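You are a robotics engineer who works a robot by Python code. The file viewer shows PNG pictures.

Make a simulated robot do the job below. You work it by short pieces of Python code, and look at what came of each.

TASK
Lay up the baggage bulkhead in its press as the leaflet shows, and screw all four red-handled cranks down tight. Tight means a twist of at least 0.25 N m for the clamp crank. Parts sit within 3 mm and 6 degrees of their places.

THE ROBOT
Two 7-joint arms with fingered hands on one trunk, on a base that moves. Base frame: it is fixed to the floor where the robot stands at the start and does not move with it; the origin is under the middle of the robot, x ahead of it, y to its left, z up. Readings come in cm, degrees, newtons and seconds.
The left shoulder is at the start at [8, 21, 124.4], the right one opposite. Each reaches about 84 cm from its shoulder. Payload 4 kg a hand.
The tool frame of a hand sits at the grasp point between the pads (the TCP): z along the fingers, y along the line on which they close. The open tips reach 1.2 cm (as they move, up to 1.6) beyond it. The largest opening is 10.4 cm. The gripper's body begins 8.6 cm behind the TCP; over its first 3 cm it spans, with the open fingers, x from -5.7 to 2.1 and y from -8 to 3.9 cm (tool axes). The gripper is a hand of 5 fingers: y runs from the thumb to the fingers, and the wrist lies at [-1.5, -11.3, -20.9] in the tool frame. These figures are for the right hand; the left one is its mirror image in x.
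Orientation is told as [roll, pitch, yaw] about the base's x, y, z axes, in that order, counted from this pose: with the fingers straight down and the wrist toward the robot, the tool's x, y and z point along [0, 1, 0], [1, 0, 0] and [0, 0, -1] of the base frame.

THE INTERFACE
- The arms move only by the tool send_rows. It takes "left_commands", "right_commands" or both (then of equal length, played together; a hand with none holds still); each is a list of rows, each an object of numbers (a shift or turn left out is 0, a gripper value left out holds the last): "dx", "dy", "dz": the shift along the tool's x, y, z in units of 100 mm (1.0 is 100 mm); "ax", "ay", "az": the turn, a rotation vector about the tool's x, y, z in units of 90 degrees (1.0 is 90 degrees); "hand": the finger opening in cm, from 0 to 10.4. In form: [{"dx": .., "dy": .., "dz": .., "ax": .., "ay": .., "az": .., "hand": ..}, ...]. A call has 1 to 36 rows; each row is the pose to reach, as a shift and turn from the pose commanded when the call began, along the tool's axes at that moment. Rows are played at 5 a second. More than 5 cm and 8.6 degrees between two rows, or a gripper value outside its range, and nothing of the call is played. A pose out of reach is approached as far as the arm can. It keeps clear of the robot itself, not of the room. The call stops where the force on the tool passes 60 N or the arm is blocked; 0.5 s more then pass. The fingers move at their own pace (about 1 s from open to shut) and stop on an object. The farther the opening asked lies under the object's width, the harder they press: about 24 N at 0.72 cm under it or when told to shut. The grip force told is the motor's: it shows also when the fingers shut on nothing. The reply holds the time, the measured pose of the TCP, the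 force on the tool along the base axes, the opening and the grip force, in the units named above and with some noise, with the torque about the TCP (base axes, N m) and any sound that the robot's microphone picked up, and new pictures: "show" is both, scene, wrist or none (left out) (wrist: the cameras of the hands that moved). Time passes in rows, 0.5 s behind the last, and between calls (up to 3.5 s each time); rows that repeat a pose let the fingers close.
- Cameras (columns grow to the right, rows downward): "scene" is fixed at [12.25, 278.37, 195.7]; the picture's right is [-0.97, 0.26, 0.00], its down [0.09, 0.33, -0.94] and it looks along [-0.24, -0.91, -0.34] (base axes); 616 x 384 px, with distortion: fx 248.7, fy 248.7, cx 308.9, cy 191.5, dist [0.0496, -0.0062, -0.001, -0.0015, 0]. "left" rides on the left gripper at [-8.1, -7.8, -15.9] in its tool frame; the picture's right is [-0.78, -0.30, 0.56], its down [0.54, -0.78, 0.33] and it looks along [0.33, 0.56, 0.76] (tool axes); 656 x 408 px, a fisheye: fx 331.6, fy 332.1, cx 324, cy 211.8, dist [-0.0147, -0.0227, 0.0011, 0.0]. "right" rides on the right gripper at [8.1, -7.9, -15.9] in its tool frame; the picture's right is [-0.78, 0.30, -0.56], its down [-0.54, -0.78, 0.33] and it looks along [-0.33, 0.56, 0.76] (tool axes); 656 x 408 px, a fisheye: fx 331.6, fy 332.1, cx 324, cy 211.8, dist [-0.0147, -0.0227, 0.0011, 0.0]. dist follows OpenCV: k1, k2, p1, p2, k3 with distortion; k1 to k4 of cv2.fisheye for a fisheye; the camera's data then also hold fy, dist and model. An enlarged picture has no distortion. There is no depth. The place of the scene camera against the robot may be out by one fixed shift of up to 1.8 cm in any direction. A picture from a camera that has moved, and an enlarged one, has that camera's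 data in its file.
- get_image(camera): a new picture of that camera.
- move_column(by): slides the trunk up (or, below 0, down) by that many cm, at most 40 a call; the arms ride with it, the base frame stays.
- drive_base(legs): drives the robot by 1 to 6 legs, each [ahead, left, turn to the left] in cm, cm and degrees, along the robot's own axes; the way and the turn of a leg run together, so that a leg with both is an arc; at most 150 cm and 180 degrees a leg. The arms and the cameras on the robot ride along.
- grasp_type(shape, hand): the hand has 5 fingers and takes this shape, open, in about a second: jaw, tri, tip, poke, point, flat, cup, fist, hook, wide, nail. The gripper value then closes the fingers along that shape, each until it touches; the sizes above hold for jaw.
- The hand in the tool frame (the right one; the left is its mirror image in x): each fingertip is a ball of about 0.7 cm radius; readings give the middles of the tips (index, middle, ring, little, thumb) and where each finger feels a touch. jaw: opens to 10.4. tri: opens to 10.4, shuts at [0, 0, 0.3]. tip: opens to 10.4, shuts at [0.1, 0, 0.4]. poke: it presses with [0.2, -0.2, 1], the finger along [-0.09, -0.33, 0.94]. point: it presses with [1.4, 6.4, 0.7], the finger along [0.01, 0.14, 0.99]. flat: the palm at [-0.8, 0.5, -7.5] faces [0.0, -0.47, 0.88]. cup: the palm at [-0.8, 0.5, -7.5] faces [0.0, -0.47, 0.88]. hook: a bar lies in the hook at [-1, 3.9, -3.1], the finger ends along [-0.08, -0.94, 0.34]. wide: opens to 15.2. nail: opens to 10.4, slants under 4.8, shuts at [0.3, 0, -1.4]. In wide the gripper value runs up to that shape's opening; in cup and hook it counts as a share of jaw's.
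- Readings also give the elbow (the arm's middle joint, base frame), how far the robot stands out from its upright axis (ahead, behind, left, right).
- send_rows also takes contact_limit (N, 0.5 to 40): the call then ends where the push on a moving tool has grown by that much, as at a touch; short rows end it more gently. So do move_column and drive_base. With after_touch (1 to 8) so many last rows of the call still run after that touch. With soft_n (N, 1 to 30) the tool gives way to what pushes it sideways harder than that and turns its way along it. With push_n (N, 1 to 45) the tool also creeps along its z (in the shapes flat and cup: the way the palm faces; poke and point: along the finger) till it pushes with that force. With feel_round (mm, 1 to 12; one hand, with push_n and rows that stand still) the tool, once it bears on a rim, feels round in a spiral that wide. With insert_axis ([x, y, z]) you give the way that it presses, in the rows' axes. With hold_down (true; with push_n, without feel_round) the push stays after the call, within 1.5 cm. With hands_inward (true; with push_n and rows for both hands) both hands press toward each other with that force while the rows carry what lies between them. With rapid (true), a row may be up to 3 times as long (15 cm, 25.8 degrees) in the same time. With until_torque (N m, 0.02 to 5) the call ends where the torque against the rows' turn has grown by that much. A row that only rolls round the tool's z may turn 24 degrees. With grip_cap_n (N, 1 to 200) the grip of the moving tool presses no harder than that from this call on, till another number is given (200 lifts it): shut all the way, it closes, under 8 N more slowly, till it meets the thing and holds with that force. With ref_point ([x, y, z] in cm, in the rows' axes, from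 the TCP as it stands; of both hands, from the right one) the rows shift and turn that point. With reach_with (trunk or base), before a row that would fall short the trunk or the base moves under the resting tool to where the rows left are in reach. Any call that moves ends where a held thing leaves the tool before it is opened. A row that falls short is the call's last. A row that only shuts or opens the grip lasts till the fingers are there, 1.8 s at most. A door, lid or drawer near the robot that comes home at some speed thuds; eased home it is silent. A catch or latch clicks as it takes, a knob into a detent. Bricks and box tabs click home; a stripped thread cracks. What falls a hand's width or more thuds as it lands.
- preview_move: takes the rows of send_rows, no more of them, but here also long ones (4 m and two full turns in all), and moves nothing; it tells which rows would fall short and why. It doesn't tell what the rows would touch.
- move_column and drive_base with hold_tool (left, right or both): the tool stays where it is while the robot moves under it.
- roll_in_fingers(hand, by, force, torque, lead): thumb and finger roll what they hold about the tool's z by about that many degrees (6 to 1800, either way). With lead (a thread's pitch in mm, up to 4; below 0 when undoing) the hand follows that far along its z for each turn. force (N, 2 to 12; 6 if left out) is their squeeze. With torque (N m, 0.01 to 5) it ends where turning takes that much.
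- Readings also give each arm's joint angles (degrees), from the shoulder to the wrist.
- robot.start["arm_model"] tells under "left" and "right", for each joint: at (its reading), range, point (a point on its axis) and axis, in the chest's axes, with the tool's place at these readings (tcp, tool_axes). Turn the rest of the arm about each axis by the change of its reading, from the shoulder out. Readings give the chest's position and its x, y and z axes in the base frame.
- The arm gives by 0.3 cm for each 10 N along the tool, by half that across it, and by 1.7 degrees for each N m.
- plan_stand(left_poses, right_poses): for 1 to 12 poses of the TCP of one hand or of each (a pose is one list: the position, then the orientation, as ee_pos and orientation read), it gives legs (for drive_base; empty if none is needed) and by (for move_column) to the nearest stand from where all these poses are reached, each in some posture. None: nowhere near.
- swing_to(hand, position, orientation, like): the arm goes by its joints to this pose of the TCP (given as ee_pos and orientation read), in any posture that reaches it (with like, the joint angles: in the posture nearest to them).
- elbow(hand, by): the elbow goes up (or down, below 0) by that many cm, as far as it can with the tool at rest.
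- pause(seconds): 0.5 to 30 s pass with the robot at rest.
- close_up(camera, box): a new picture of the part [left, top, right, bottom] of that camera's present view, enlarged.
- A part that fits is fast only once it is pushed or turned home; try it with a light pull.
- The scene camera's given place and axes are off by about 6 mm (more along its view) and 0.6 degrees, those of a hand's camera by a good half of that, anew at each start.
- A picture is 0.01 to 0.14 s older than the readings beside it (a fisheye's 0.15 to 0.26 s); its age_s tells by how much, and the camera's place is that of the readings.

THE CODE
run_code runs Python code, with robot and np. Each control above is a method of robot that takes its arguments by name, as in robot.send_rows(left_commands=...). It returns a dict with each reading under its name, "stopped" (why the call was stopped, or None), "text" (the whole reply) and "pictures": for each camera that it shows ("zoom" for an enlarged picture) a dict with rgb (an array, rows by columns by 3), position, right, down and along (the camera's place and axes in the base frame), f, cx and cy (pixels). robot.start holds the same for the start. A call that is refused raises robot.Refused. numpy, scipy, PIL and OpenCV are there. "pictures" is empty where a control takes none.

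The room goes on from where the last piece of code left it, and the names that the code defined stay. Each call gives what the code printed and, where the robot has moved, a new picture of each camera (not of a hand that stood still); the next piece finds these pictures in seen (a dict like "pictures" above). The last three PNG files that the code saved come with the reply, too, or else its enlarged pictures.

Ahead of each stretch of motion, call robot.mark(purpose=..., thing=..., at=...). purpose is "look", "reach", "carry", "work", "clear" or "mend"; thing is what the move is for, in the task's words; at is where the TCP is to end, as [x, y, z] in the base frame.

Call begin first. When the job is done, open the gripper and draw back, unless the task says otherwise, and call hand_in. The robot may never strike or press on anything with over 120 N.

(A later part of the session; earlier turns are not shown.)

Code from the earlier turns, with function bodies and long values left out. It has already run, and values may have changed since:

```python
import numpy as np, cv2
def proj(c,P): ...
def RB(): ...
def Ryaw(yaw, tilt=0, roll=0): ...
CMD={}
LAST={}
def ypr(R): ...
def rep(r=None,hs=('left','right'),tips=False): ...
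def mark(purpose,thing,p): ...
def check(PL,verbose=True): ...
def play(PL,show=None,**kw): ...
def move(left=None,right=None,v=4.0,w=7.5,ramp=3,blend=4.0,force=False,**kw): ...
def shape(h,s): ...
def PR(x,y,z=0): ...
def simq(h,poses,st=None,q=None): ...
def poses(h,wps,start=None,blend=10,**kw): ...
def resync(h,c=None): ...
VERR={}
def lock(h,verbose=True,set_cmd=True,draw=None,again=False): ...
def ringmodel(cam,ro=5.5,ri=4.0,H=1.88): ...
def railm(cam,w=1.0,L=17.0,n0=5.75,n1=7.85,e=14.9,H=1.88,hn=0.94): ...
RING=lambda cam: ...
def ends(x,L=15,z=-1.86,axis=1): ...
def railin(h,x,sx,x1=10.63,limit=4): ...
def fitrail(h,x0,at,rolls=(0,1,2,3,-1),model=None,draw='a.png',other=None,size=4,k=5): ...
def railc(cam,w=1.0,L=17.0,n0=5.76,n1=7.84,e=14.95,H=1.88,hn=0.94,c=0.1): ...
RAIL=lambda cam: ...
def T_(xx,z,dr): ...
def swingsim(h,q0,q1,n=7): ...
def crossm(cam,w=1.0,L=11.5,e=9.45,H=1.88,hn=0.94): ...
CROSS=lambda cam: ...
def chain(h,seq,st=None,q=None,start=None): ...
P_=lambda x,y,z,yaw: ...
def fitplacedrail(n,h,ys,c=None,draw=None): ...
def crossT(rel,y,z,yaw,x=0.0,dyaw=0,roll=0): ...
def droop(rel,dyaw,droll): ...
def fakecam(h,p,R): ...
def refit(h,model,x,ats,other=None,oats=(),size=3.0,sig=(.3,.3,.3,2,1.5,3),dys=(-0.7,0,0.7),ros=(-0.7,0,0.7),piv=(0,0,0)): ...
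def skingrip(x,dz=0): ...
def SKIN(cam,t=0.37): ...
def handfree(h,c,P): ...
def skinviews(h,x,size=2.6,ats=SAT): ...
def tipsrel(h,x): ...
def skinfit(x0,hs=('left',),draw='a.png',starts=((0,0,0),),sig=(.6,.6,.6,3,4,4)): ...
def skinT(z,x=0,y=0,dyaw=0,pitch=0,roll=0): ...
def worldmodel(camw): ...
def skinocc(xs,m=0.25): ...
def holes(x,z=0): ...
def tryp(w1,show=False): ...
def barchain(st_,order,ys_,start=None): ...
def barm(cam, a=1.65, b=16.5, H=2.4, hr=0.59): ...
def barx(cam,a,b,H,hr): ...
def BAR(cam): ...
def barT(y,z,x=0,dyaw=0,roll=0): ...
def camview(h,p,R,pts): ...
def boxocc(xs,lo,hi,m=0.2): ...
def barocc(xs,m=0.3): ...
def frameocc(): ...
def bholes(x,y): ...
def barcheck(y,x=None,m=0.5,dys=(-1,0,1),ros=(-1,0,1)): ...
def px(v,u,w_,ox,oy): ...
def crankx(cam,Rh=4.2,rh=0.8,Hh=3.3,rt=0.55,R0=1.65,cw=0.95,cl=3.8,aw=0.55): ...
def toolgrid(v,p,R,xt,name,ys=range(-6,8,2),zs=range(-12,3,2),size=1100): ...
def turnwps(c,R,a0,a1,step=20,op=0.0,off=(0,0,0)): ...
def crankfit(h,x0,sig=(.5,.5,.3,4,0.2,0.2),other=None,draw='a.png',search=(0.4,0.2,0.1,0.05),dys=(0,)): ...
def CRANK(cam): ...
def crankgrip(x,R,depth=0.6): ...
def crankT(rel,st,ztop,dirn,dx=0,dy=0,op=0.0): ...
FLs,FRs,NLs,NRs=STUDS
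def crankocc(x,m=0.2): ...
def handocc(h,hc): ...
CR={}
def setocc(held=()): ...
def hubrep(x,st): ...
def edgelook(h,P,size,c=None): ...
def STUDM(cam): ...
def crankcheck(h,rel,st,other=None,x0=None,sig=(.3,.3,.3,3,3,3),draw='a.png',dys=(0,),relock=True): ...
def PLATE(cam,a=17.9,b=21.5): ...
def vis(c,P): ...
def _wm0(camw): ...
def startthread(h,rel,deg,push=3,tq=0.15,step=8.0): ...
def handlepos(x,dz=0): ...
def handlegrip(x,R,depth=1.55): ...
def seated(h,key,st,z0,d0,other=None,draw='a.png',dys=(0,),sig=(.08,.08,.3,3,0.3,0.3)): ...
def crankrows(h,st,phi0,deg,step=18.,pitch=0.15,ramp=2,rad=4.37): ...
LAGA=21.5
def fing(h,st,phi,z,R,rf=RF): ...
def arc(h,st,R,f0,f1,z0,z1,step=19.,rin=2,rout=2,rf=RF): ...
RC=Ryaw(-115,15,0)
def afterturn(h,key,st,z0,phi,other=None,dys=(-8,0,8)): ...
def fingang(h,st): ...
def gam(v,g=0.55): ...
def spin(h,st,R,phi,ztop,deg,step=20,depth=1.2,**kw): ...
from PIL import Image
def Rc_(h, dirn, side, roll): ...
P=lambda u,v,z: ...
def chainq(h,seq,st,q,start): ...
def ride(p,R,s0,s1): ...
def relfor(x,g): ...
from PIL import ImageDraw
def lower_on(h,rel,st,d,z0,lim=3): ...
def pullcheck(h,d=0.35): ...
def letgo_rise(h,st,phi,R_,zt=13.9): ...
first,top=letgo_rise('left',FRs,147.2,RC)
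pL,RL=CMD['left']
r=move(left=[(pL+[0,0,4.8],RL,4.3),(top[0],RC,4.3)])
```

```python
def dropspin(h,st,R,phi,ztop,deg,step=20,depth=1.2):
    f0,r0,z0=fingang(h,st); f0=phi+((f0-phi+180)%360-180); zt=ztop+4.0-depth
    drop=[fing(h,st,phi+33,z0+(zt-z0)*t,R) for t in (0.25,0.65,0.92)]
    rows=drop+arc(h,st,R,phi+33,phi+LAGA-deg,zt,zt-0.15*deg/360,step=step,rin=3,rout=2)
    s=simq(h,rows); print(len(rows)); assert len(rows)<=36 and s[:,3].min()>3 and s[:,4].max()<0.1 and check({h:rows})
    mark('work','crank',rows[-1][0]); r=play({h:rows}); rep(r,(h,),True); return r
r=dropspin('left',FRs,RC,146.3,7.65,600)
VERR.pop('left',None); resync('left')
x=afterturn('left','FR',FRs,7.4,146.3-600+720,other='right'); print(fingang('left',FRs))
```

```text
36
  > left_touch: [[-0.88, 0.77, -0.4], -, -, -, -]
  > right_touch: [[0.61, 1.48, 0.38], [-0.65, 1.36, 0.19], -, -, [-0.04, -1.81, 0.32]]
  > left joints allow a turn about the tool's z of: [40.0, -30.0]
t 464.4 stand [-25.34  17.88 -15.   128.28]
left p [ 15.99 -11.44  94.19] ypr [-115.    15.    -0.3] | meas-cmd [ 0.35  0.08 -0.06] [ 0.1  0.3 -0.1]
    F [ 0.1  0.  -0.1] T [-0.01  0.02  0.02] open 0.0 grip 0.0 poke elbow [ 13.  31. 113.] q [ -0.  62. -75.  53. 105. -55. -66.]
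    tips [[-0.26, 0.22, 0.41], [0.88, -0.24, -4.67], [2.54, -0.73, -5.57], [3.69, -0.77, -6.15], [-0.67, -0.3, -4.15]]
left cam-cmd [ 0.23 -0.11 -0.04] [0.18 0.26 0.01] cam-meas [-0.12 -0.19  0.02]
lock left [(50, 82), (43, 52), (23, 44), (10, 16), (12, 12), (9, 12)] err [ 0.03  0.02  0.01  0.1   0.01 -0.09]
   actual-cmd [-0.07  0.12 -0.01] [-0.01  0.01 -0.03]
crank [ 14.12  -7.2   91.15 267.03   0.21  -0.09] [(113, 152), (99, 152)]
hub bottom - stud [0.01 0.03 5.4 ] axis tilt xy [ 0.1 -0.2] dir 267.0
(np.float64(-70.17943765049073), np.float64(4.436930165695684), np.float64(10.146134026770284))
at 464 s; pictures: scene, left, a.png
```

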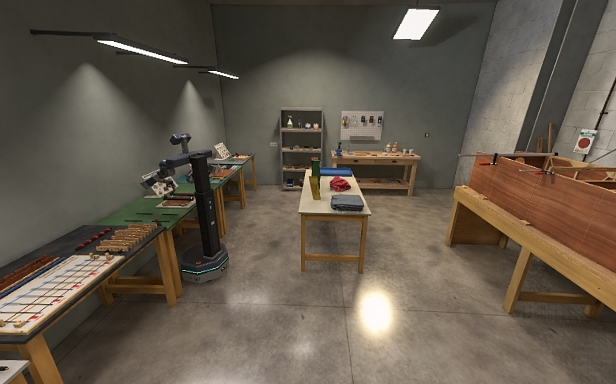

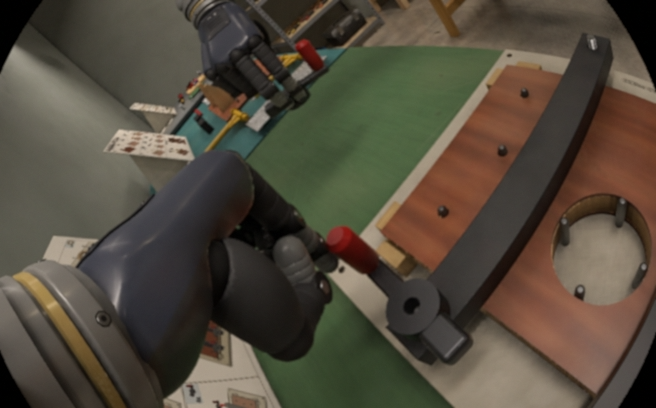

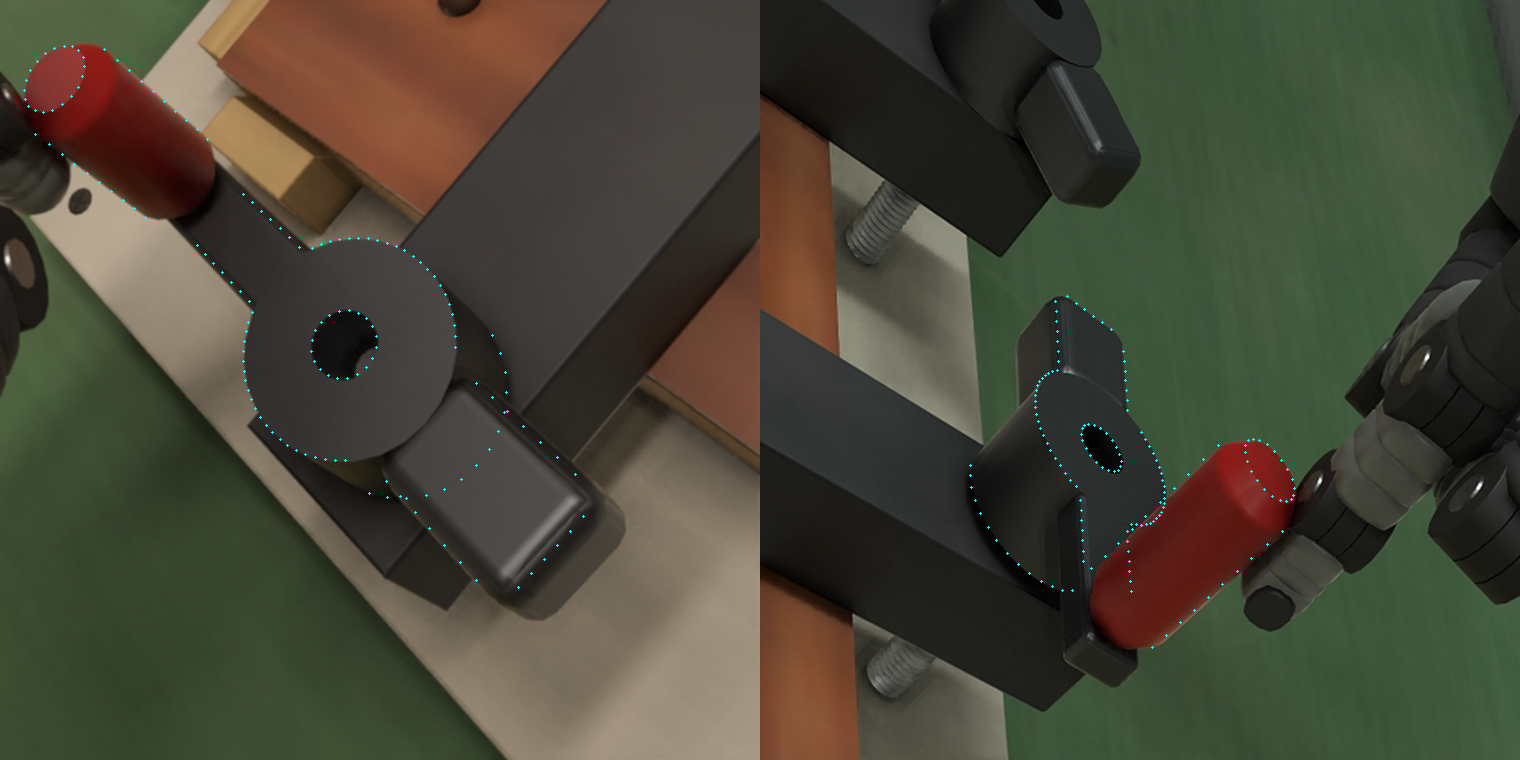

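```python
r=spin('left',FRs,RC,267.0,7.40,630)
VERR.pop('left',None); resync('left')
x=afterturn('left','FR',FRs,7.14,-3,other='right'); print(fingang('left',FRs))
```

```text
> left_touch: [[-0.05, 0.17, -0.32], -, -, -, -]
  > right_touch: [[0.82, 1.46, 0.22], [-0.62, 1.31, 0.31], -, -, [0.09, -1.77, 0.3]]
  > left joints allow a turn about the tool's z of: [60.0, -30.0]
t 471.5 stand [-25.34  17.88 -15.   128.27]
left p [18.61 -5.7  94.2 ] ypr [-114.9   15.    -0.3] | meas-cmd [0.14 0.23 0.21] [0.1 0.3 0. ]
    F [-0.5  1.4  0.5] T [-0.02 -0.02  0.04] open 0.0 grip 0.0 poke elbow [ 14.  36. 113.] q [ 10.  61. -78.  58. 107. -58. -70.]
    tips [[-0.34, -0.68, 0.09], [0.88, -0.24, -4.67], [2.54, -0.73, -5.57], [3.69, -0.77, -6.15], [-0.67, -0.3, -4.15]]
left cam-cmd [0.02 0.1  0.05] [ 0.28  0.37 -0.08] cam-meas [-0.11 -0.13 -0.16]
lock left [(57, 98), (36, 58), (16, 19), (13, 22), (14, 14), (11, 12)] err [ 0.15 -0.26  0.02  0.16 -0.13 -0.1 ]
   actual-cmd [-0.19  0.03  0.1 ] [-0.29 -0.04  0.03]
crank [14.11 -7.18 90.88  5.81 -0.27 -0.12] [(105, 143), (111, 152)]
hub bottom - stud [0.02 0.03 5.13] axis tilt xy [-0.3  0.1] dir 5.8
(np.float64(20.90781321012501), np.float64(4.291271698776632), np.float64(10.094016710287733))
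at 471 s; pictures: scene, left, a.png
```

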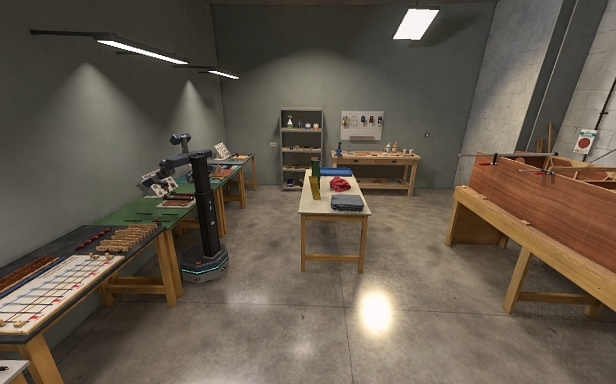

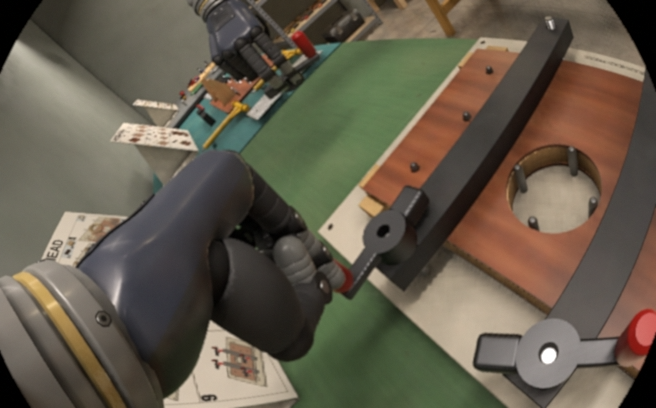

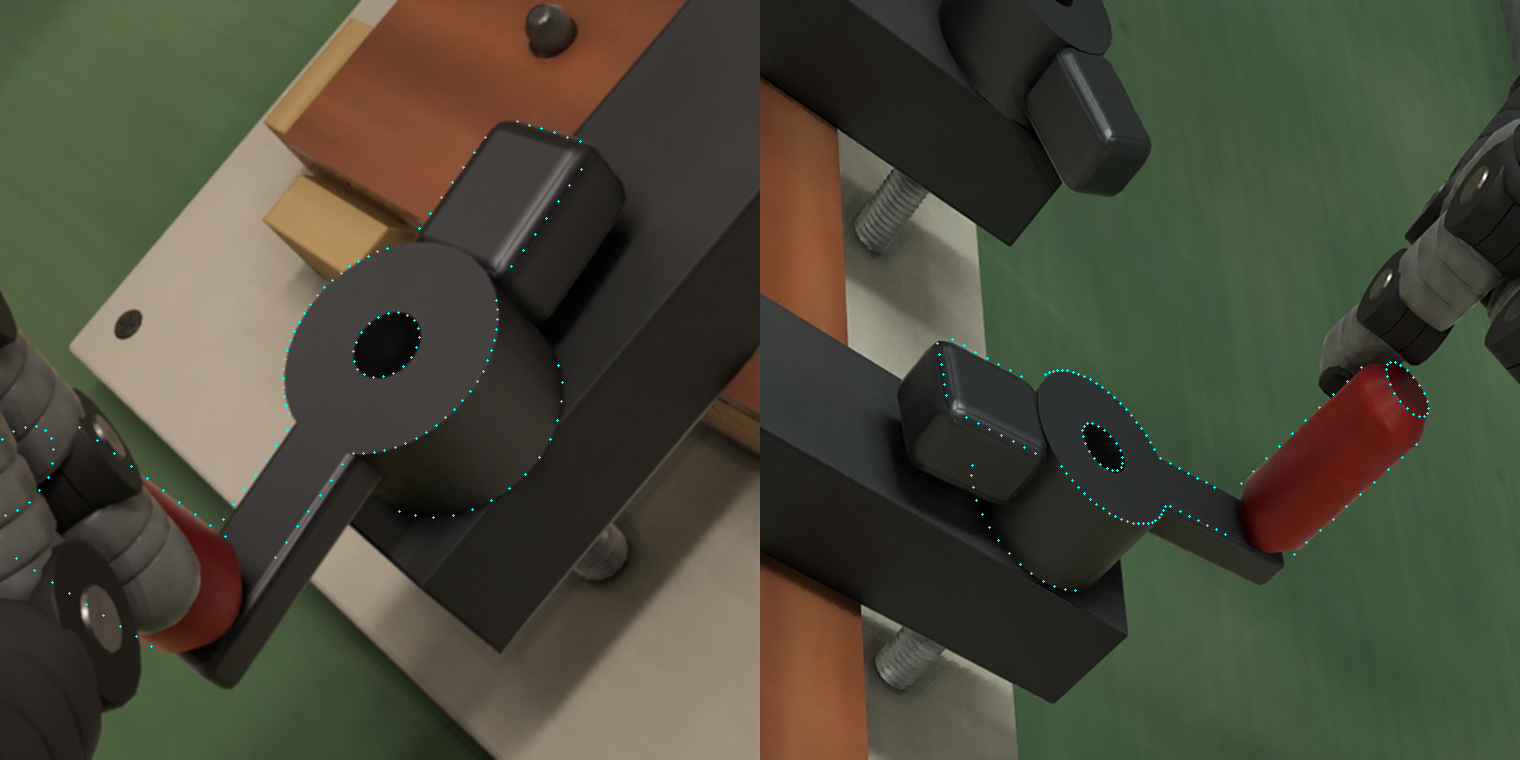

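```python
def barend(st,h='right'):
    lock(h,verbose=False); return edgelook(h,PR(*st,5.1),2.5)
def drawbar(v,st):
    im=Image.fromarray(v['rgb']); d=ImageDraw.Draw(im)
    for z_,r_ in((6.05,0.38),(5.1,0.45)):
        for a in np.radians(np.arange(0,360,15)):
            u=proj(v,PR(st[0]+r_*np.cos(a),st[1]+r_*np.sin(a),z_)); d.ellipse([u[0]-1,u[1]-1,u[0]+1,u[1]+1],fill=(0,255,255))
    return im
b0=barend(NRs)
r=spin('left',FRs,RC,5.8,7.13,95,step=6.3,contact_limit=3.5)
VERR.pop('left',None); resync('left'); VERR.pop('right',None)
fa=fingang('left',FRs); x=afterturn('left','FR',FRs,7.09,fa[0]-20,other='right'); print(fingang('left',FRs))
b1=barend(NRs)
Image.fromarray(np.hstack([np.array(drawbar(b0,NRs)),np.array(drawbar(b1,NRs))])).save('b.png')
```

```text
> left_touch: [[-0.85, 0.23, -0.67], -, -, -, -]
  > right_touch: [[0.82, 1.39, 0.27], [-0.69, 1.34, 0.29], -, -, [0.09, -1.67, 0.33]]
  > left joints allow a turn about the tool's z of: [40.0, -30.0]
t 475.0 stand [-25.34  17.88 -15.   128.07]
left p [ 16.15 -11.42  93.83] ypr [-115.1   14.6    0.1] | meas-cmd [ 0.18 -0.01 -0.11] [ 0.3 -0.3 -0.1]
    F [0.9 1.2 0.7] T [-0.03 -0.02 -0.04] open 0.0 grip 0.0 poke elbow [ 14.  31. 114.] q [ -0.  62. -77.  53. 107. -54. -67.]
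    tips [[-0.42, -0.79, -0.09], [0.88, -0.24, -4.67], [2.54, -0.73, -5.57], [3.69, -0.77, -6.15], [-0.67, -0.3, -4.15]]
left cam-cmd [ 0.15 -0.11 -0.15] [ 0.39 -0.11 -0.1 ] cam-meas [-0.03 -0.1  -0.04]
lock left [(47, 82), (39, 50), (34, 43), (14, 15), (10, 12), (12, 12)] err [ 0.26 -0.48  0.06  0.26  0.03 -0.09]
   actual-cmd [-0.11  0.08  0.02] [-0.53 -0.11  0.05]
crank [ 14.11  -7.15  90.83 -85.31   0.05   0.01] [(107, 152), (80, 152)]
hub bottom - stud [0.   0.07 5.08] axis tilt xy [-0.  -0.1] dir -85.3
(np.float64(-67.3298371830469), np.float64(4.445520104847166), np.float64(9.75570059716712))
at 475 s; pictures: scene, left, a.png, b.png
```

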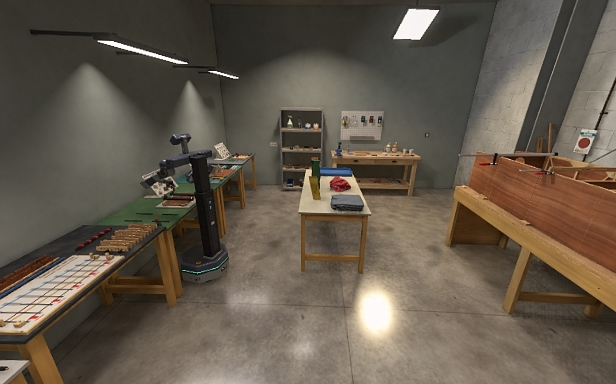

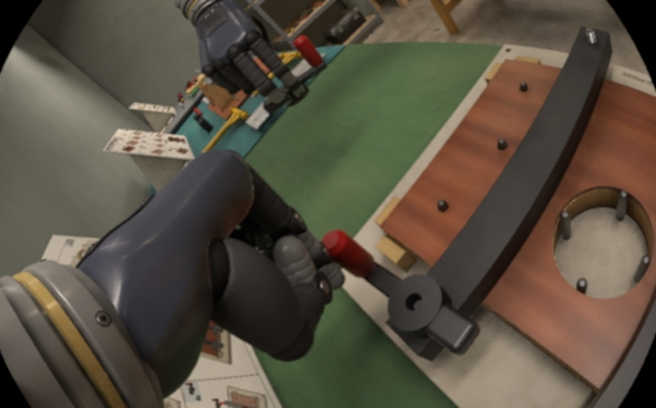

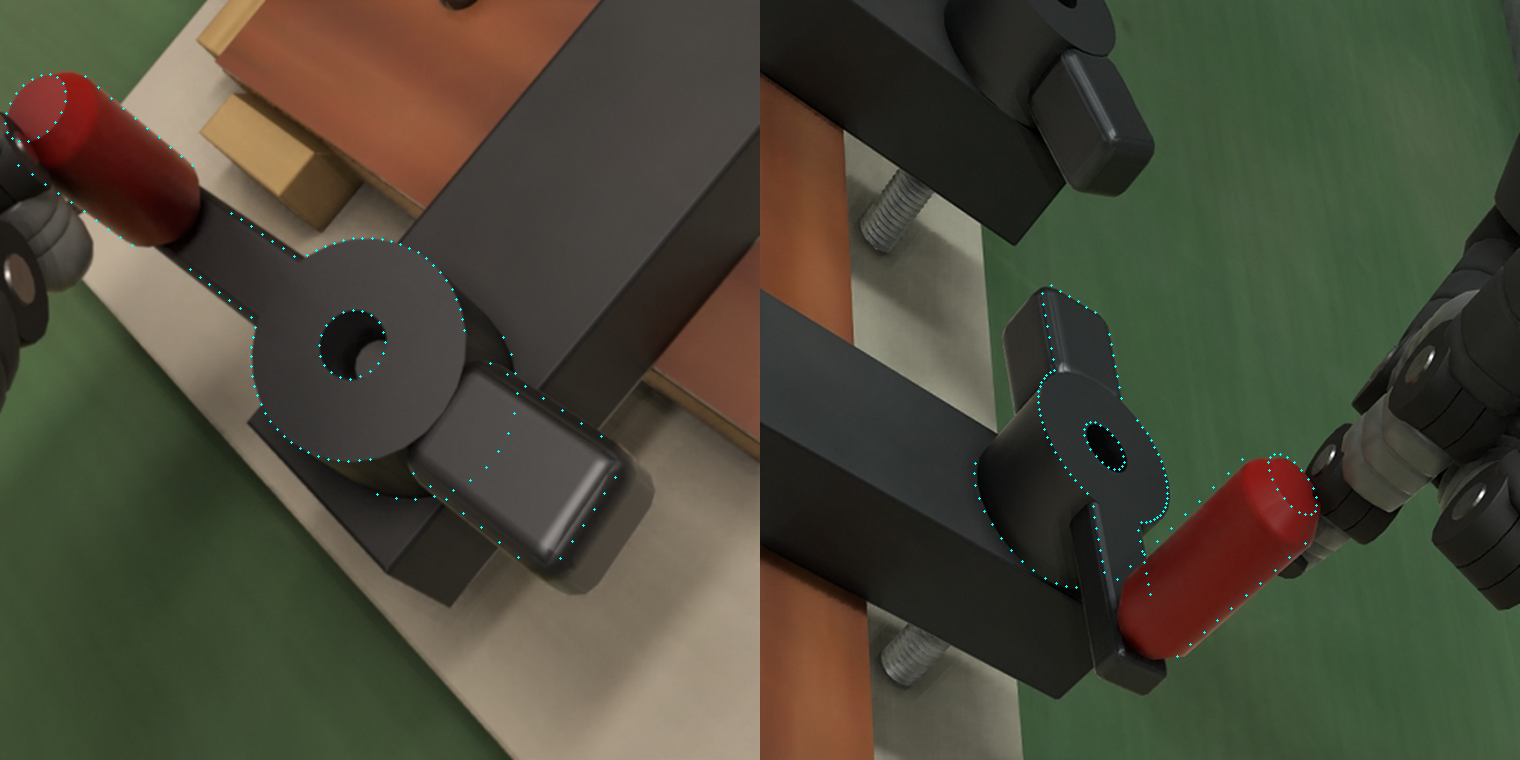

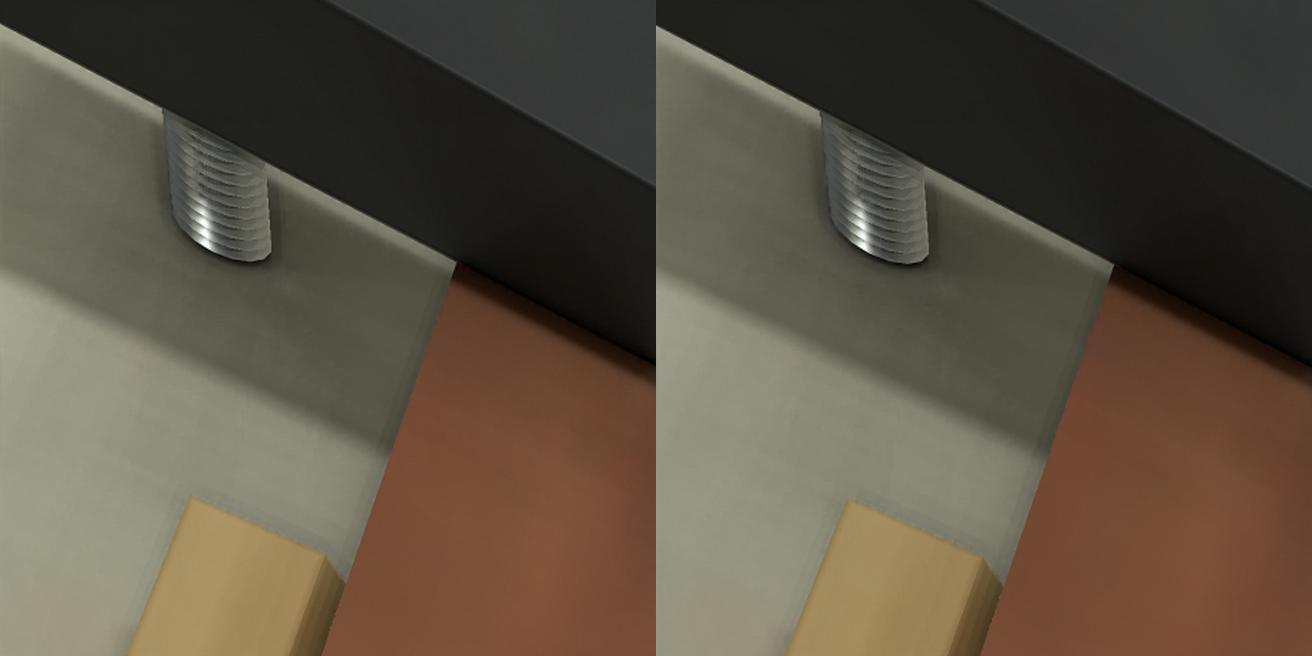

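```python
def spin2(h,st,R,deg,z,rf=4.7,step=6.3,**kw):
    f0,r0,z0=fingang(h,st); n=int(np.ceil(deg/step))
    rows=[fing(h,st,f0-deg*t,z0+(z-z0)*min(1,3*t),R,r0+(rf-r0)*min(1,3*t)) for t in np.linspace(0,1,n+1)[1:]]
    s=simq(h,rows); assert s[:,3].min()>3 and s[:,4].max()<0.1 and check({h:rows})
    mark('work','crank',rows[-1][0]); r=play({h:rows},**kw); rep(r,(h,),True); return r
r=spin2('left',FRs,RC,58,9.85,contact_limit=2.5)
VERR.pop('left',None); resync('left'); VERR.pop('right',None)
fa=fingang('left',FRs); x=afterturn('left','FR',FRs,7.07,fa[0]-20,other='right'); print(fingang('left',FRs))
b1=barend(NRs)
Image.fromarray(np.hstack([np.array(drawbar(b0,NRs)),np.array(drawbar(b1,NRs))])).save('b.png')
```

```text
STOPPED: stopped in row 10 (left hand): the force on the tool changed by as much as was asked; the commanded pose now lies on the row's line, as far along as the tool got
  > right_touch: [[0.65, 1.29, 0.32], [-0.83, 1.32, 0.33], -, -, [-0.07, -1.82, 0.26]]
  > left joints allow a turn about the tool's z of: [60.0, -20.0]
  > stopped in row 10 (left hand): the force on the tool changed by as much as was asked; the commanded pose now lies on the row's line, as far along as the tool got
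t 477.5 stand [-25.34  17.88 -15.   128.1 ]
left p [ 12.39 -11.38  93.96] ypr [-115.1   14.6    0. ] | meas-cmd [0. 0. 0.] [0. 0. 0.]
    F [ 0.  -0.1  0.9] T [-0.01  0.02  0.01] open 0.0 grip 0.0 poke elbow [ 14.  32. 114.] q [  2.  61. -81.  62. 103. -49. -60.]
    tips [[-0.24, -0.27, 0.2], [0.88, -0.24, -4.67], [2.54, -0.73, -5.57], [3.69, -0.77, -6.15], [-0.67, -0.3, -4.15]]
left cam-cmd [ 0.   -0.22 -0.08] [ 0.02 -0.05 -0.05] cam-meas [ 0.   -0.22 -0.08]
lock left [(62, 83), (16, 32), (21, 27), (12, 12), (10, 12), (8, 12)] err [ 0.1  -0.15 -0.1   0.13 -0.06 -0.07]
   actual-cmd [-0.13  0.05  0.03] [-0.18  0.07  0.07]
crank [  14.13   -7.22   90.84 -140.66    0.25    0.16] [(121, 150), (70, 152)]
hub bottom - stud [0.03 0.   5.09] axis tilt xy [-0.3 -0. ] dir -140.7
(np.float64(-115.77279267300253), np.float64(4.6824916025494145), np.float64(9.861844414455703))
at 478 s; pictures: scene, left, a.png, b.png
```

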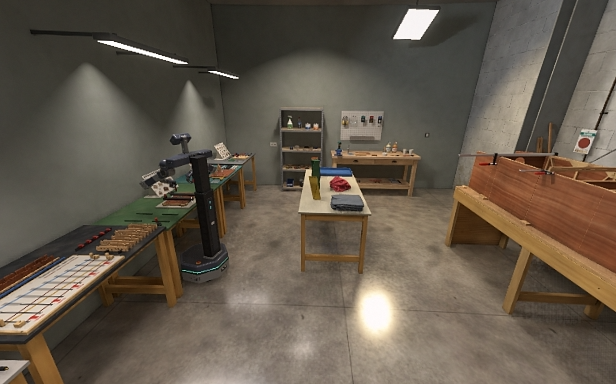

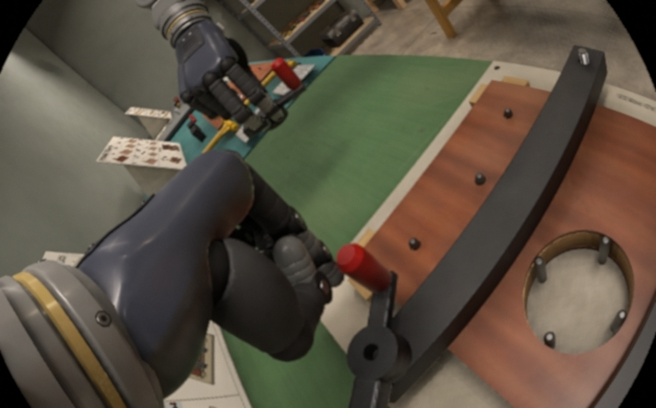

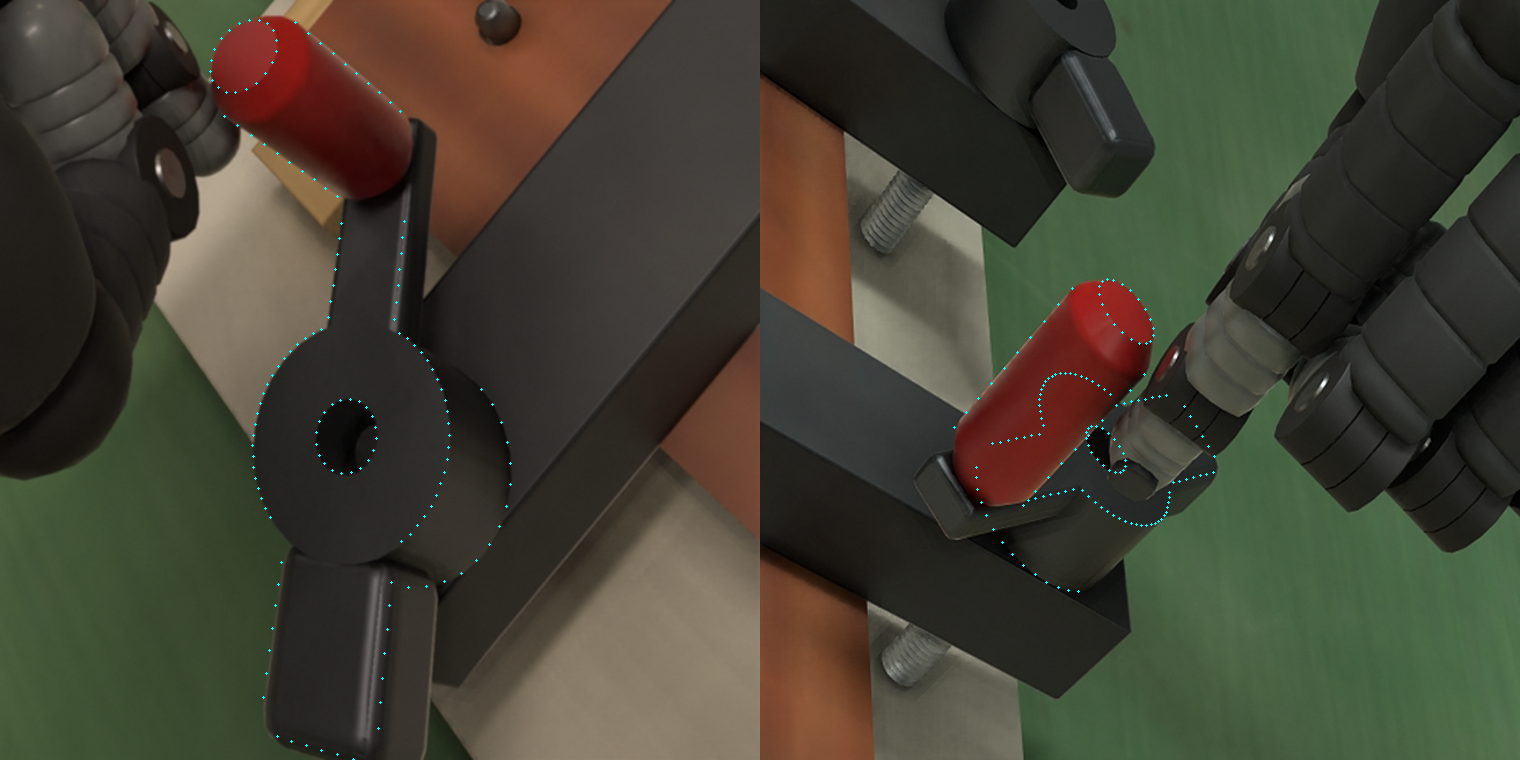

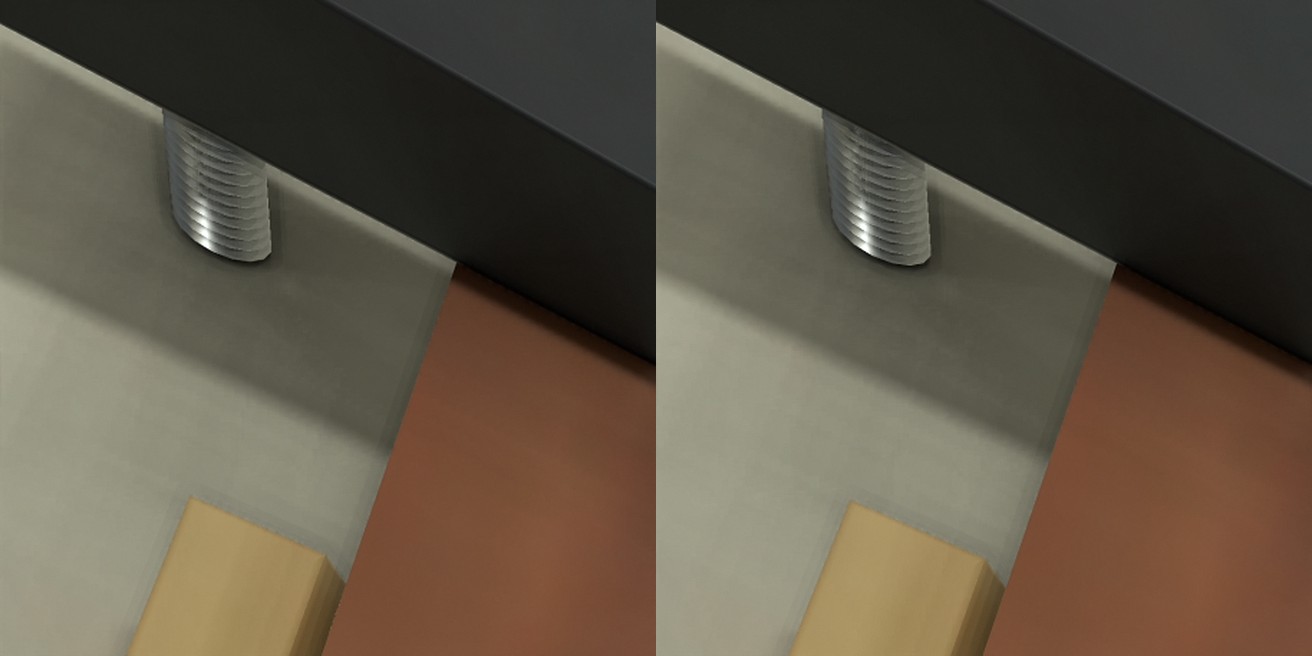

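```python
def moment(h,st,r=None):
    F=np.array(LAST[h+'_mean force']); Fb=RB().T@F; return Fb
def pushon(h,st,R,deg,z,rf=4.6,step=5,hold=4,**kw):
    f0,r0,z0=fingang(h,st); n=int(np.ceil(deg/step))
    rows=[fing(h,st,f0-deg*t,z0+(z-z0)*min(1,3*t),R,r0+(rf-r0)*min(1,3*t)) for t in np.linspace(0,1,n+1)[1:]]; rows+= [rows[-1]]*hold
    s=simq(h,rows); assert s[:,3].min()>3 and s[:,4].max()<0.1 and check({h:rows})
    mark('work','crank',rows[-1][0]); r=play({h:rows},**kw); rep(r,(h,),True); return r
r=pushon('left',FRs,RC,22,9.85,hold=3)
print(LAST['left_mean force'],LAST['left_force'],LAST['left_wrist_torque'],RB().round(2))
VERR.pop('left',None); VERR.pop('right',None)
fa=fingang('left',FRs); x=afterturn('left','FR',FRs,7.07,fa[0]-17,other='right'); print(fingang('left',FRs))
b1=barend(NRs)
Image.fromarray(np.hstack([np.array(drawbar(b0,NRs)),np.array(drawbar(b1,NRs))])).save('b.png')
```

```text
> left_mean force: [0.51, -3.05, -0.25]
  > left_touch: [[-0.68, -0.13, -0.35], -, -, -, -]
  > right_mean force: [0.12, 0.14, -1.59]
  > right_touch: [[0.7, 1.35, 0.3], [-0.66, 1.27, 0.28], -, -, [-0.01, -1.76, 0.27]]
  > left joints allow a turn about the tool's z of: [80.0, -20.0]
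t 479.6 stand [-25.34  17.88 -15.   128.1 ]
left p [ 10.98 -10.44  93.89] ypr [-114.8   14.9   -0.4] | meas-cmd [ 0.09 -0.02 -0.01] [0.3 0.3 0.1]
    F [ 1.2 -1.8  1.1] T [-0.02  0.03  0.01] open 0.0 grip 0.0 poke elbow [ 14.  33. 113.] q [  5.  60. -82.  67. 101. -48. -56.]
    tips [[-0.16, 0.08, 0.32], [0.88, -0.24, -4.67], [2.54, -0.73, -5.57], [3.69, -0.77, -6.15], [-0.67, -0.3, -4.15]]
[0.51, -3.05, -0.25] [0.6, -2.1, 1.1] [-0.01, 0.03, 0.01] [[ 0.96  0.3   0.  ]
 [-0.3   0.96 -0.  ]
 [-0.    0.    1.  ]]
lock left [(49, 79), (29, 36), (18, 26), (12, 12), (10, 12), (9, 12)] err [-0.06 -0.23  0.08  0.15 -0.12  0.14]
   actual-cmd [-0.05 -0.23  0.06] [0.22 0.17 0.16]
crank [  14.13   -7.23   90.84 -153.47    0.26    0.12] [(103, 147), (75, 152)]
hub bottom - stud [ 0.03 -0.01  5.09] axis tilt xy [-0.3 -0. ] dir -153.5
(np.float64(-136.14096072864984), np.float64(4.7929833191726665), np.float64(9.912908466657))
at 480 s; pictures: scene, left, a.png, b.png
```

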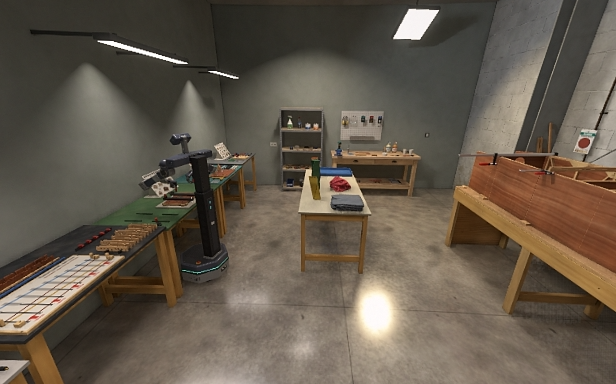

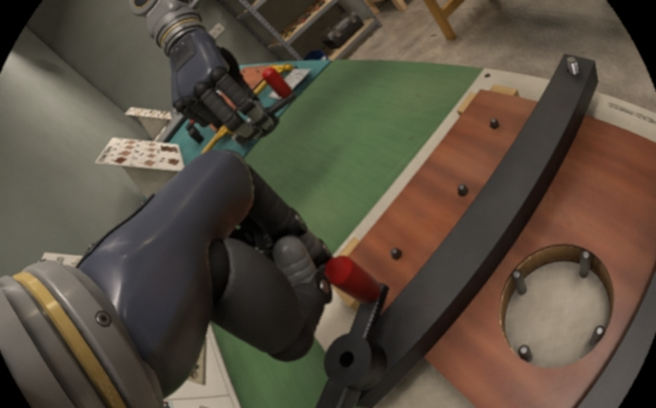

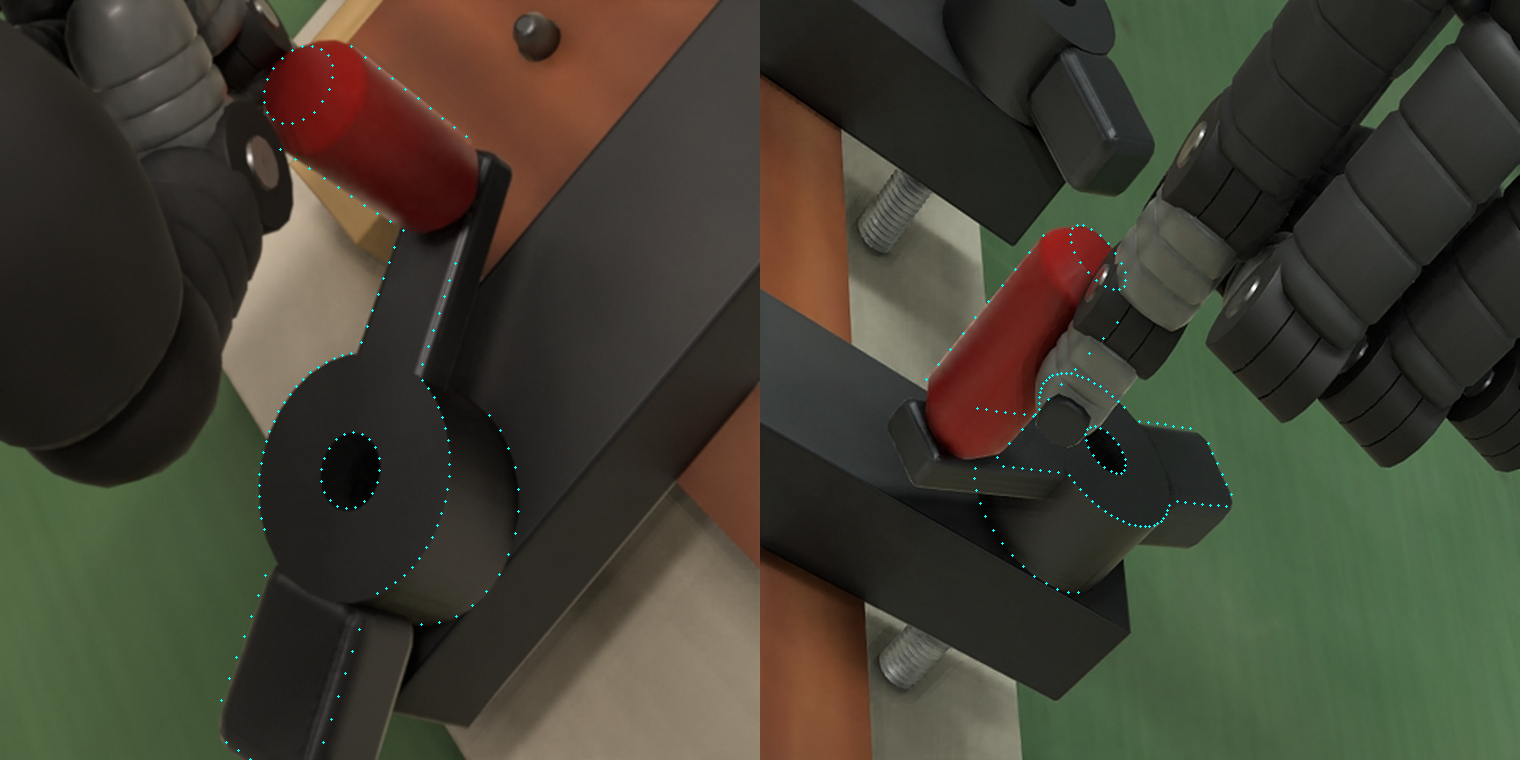

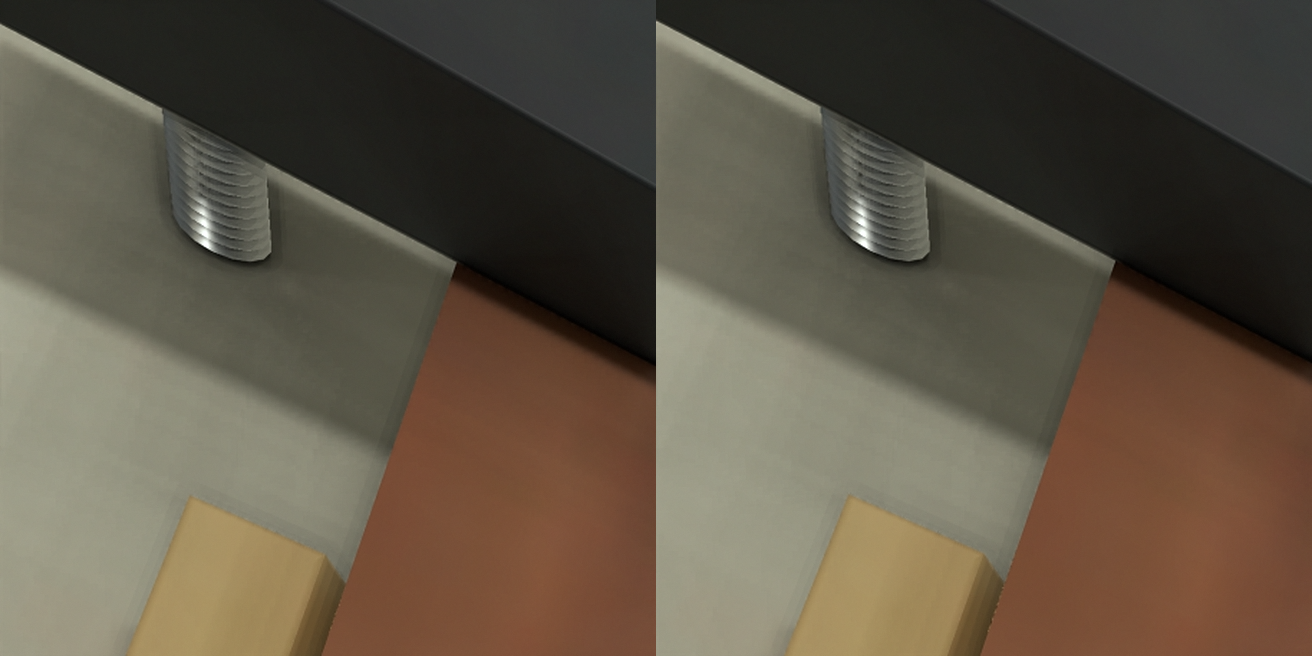

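```python
def twist(h,st):
    F=RB().T@np.array(LAST[h+'_mean force']); p,R=CMD[h]
    t=LAST[h+'_touch']
    tip=np.array(LAST[h+'_fingertips'][0]); 
    x=CR[[k for k,v in STN.items() if v is st or tuple(v)==tuple(st)][0]]; a=np.radians(x[3]); rh=4.37*np.array([np.cos(a),np.sin(a)]); tc=np.array([-np.sin(a),np.cos(a)])
    c=rh+0.89*tc
    M1=(c[0]*F[1]-c[1]*F[0])/100; M2=(rh[0]*F[1]-rh[1]*F[0])/100
    print('F bench',F.round(2),'handle',round(x[3],1),'twist',round(M1,3),'(at handle centre',round(M2,3),')'); return M1
STN={'FL':FLs,'FR':FRs,'NL':NLs,'NR':NRs}
def pushturn(h,st,deg,yaw1,z,rf=4.65,step=4.5,hold=4,tilt=15,**kw):
    f0,r0,z0=fingang(h,st); y0,t0,_=ypr(CMD[h][1]); yaw1=y0+((yaw1-y0+180)%360-180); n=int(max(np.ceil(deg/step),np.ceil(abs(yaw1-y0)/7)))
    rows=[fing(h,st,f0-deg*t,z0+(z-z0)*min(1,3*t),Ryaw(y0+(yaw1-y0)*t,t0+(tilt-t0)*t,0),r0+(rf-r0)*min(1,2*t)) for t in np.linspace(0,1,n+1)[1:]]; rows+= [rows[-1]]*hold
    s=simq(h,rows); print('margin',s[:,3].min().round(),s[-1].round()); assert s[:,3].min()>3 and s[:,4].max()<0.1 and check({h:rows})
    mark('work','crank',rows[-1][0]); r=play({h:rows},**kw); rep(r,(h,),True); return r
twist('left',FRs)
for y1 in (-160,-175,-190):
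    rows=[fing('left',FRs,-136-(−y1-115)*0.8*t,9.9,Ryaw(-115+(y1+115)*t,15,0)) for t in np.linspace(0,1,12)] if False else [fing('left',FRs,-136+(y1+115)*0.8*t,9.9,Ryaw(-115+(y1+115)*t,15,0)) for t in np.linspace(0,1,12)]
    s=simq('left',rows); print(y1,s[:,3].min().round(),s[:,4].max().round(2),s[-1].round())
```

```text
Traceback (most recent call last):
  File "code262", line 18
    rows=[fing('left',FRs,-136-(−y1-115)*0.8*t,9.9,Ryaw(-115+(y1+115)*t,15,0)) for t in np.linspace(0,1,12)] if False else [fing('left',FRs,-136+(y1+115)*0.8*t,9.9,Ryaw(-115+(y1+115)*t,15,0)) for t in np.linspace(0,1,12)]
                                ^
SyntaxError: invalid character '−' (U+2212)
at 480 s; pictures: none, as the robot has not moved
```

```python
STN={'FL':FLs,'FR':FRs,'NL':NLs,'NR':NRs}
def twist(h,key):
    F=RB().T@np.array(LAST[h+'_mean force'])
    x=CR[key]; a=np.radians(x[3]); rh=4.37*np.array([np.cos(a),np.sin(a)]); tc=np.array([-np.sin(a),np.cos(a)])
    c=rh+0.89*tc
    M1=(c[0]*F[1]-c[1]*F[0])/100; M2=(rh[0]*F[1]-rh[1]*F[0])/100
    print('F bench',F.round(2),'handle',round(x[3],1),'twist',round(M1,3),'(at handle centre',round(M2,3),')'); return M1
def pushturn(h,st,deg,yaw1,z,rf=4.65,step=4.5,hold=4,tilt=15,**kw):
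    f0,r0,z0=fingang(h,st); y0,t0,_=ypr(CMD[h][1]); yaw1=y0+((yaw1-y0+180)%360-180); n=int(max(np.ceil(deg/step),np.ceil(abs(yaw1-y0)/7)))
    rows=[fing(h,st,f0-deg*t,z0+(z-z0)*min(1,3*t),Ryaw(y0+(yaw1-y0)*t,t0+(tilt-t0)*t,0),r0+(rf-r0)*min(1,2*t)) for t in np.linspace(0,1,n+1)[1:]]; rows+= [rows[-1]]*hold
    s=simq(h,rows); print('margin',s[:,3].min().round(),s[-1].round()); assert s[:,3].min()>3 and s[:,4].max()<0.1 and check({h:rows})
    mark('work','crank',rows[-1][0]); r=play({h:rows},**kw); rep(r,(h,),True); return r
twist('left','FR')
for y1 in (-160,-175,-190):
  for tl in (15,5):
    rows=[fing('left',FRs,-136+(y1+115)*0.8*t,9.9,Ryaw(-115+(y1+115)*t,15+(tl-15)*t,0)) for t in np.linspace(0,1,12)]
    s=simq('left',rows); print(y1,tl,s[:,3].min().round(),s[:,4].max().round(2),s[-1].round())
```

```text
F bench [ 1.39 -2.76 -0.25] handle -153.5 twist 0.135 (at handle centre 0.135 )
-160 15 23.0 0.0 [  12.   22.  117.   23.    0.  -19.   69.  -74.   25.  117.  -91. -107.]
-160 5 30.0 0.0 [ 13.  23. 118.  30.   0. -16.  71. -79.  36. 112. -85. -98.]
-175 15 0.0 0.26 [   9.   16.  119.    0.    0.  -32.   73.  -76.    2.  117. -105. -126.]
-175 5 19.0 0.0 [  11.   20.  119.   19.    0.  -24.   73.  -79.   24.  112.  -96. -114.]
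-190 15 0.0 1.64 [   8.   15.  120.    0.    2.  -35.   74.  -82.    2.  116. -112. -136.]
-190 5 8.0 0.0 [   9.   16.  120.    8.    0.  -33.   75.  -81.   10.  110. -106. -131.]
at 480 s; pictures: none, as the robot has not moved
```

```python
r=pushturn('left',FRs,30,-152,9.8,rf=4.55,tilt=13)
VERR.pop('left',None); VERR.pop('right',None); cmd0=CMD['left']
fa=fingang('left',FRs); x=afterturn('left','FR',FRs,7.07,fa[0]-17,other='right'); print(fingang('left',FRs)); twist('left','FR')
b1=barend(NRs)
Image.fromarray(np.hstack([np.array(drawbar(b0,NRs)),np.array(drawbar(b1,NRs))])).save('b.png')
```

```text
margin 33.0 [ 13.  25. 116.  33.   0. -13.  67. -75.  37. 115. -82. -96.]
  > left_mean force: [-3.27, -4.19, -0.19]
  > left_touch: [[-0.5, -0.07, -0.08], -, -, -, -]
  > right_mean force: [0.38, 0.01, -1.14]
  > right_touch: [[0.66, 1.29, 0.26], [-0.59, 1.31, 0.34], -, -, [0.09, -1.83, 0.3]]
  > left joints allow a turn about the tool's z of: [30.0, -240.0]
t 482.3 stand [-25.34  17.88 -15.   128.26]
left p [ 9.71 -8.55 93.79] ypr [-152.1   13.6    0.3] | meas-cmd [-0.05 -0.03 -0.06] [-0.5  0.4 -0. ]
    F [-1.7 -4.8  1. ] T [-0.03 -0.01  0.02] open 0.0 grip 0.0 poke elbow [ 13.  26. 116.] q [-12.  66. -75.  39. 114. -82. -96.]
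    tips [[-0.13, 0.21, 0.33], [0.88, -0.24, -4.67], [2.54, -0.73, -5.57], [3.69, -0.77, -6.15], [-0.67, -0.3, -4.15]]
lock left [(64, 102), (25, 55), (31, 34), (21, 30), (11, 11), (4, 14)] err [ 0.09 -0.13 -0.04  0.05 -0.16  0.12]
   actual-cmd [-0.25 -0.06 -0.05] [-0.66  0.42  0.01]
crank [  14.14   -7.19   90.8  -179.97   -0.05    0.04] [(99, 145), (112, 152)]
hub bottom - stud [0.03 0.02 5.05] axis tilt xy [0.1 0. ] dir -180.0
(np.float64(-166.1595142537257), np.float64(4.8126844126080845), np.float64(9.749561956451274))
F bench [-1.88 -4.97 -0.19] handle -180.0 twist 0.2 (at handle centre 0.217 )
at 482 s; pictures: scene, left, a.png, b.png
```

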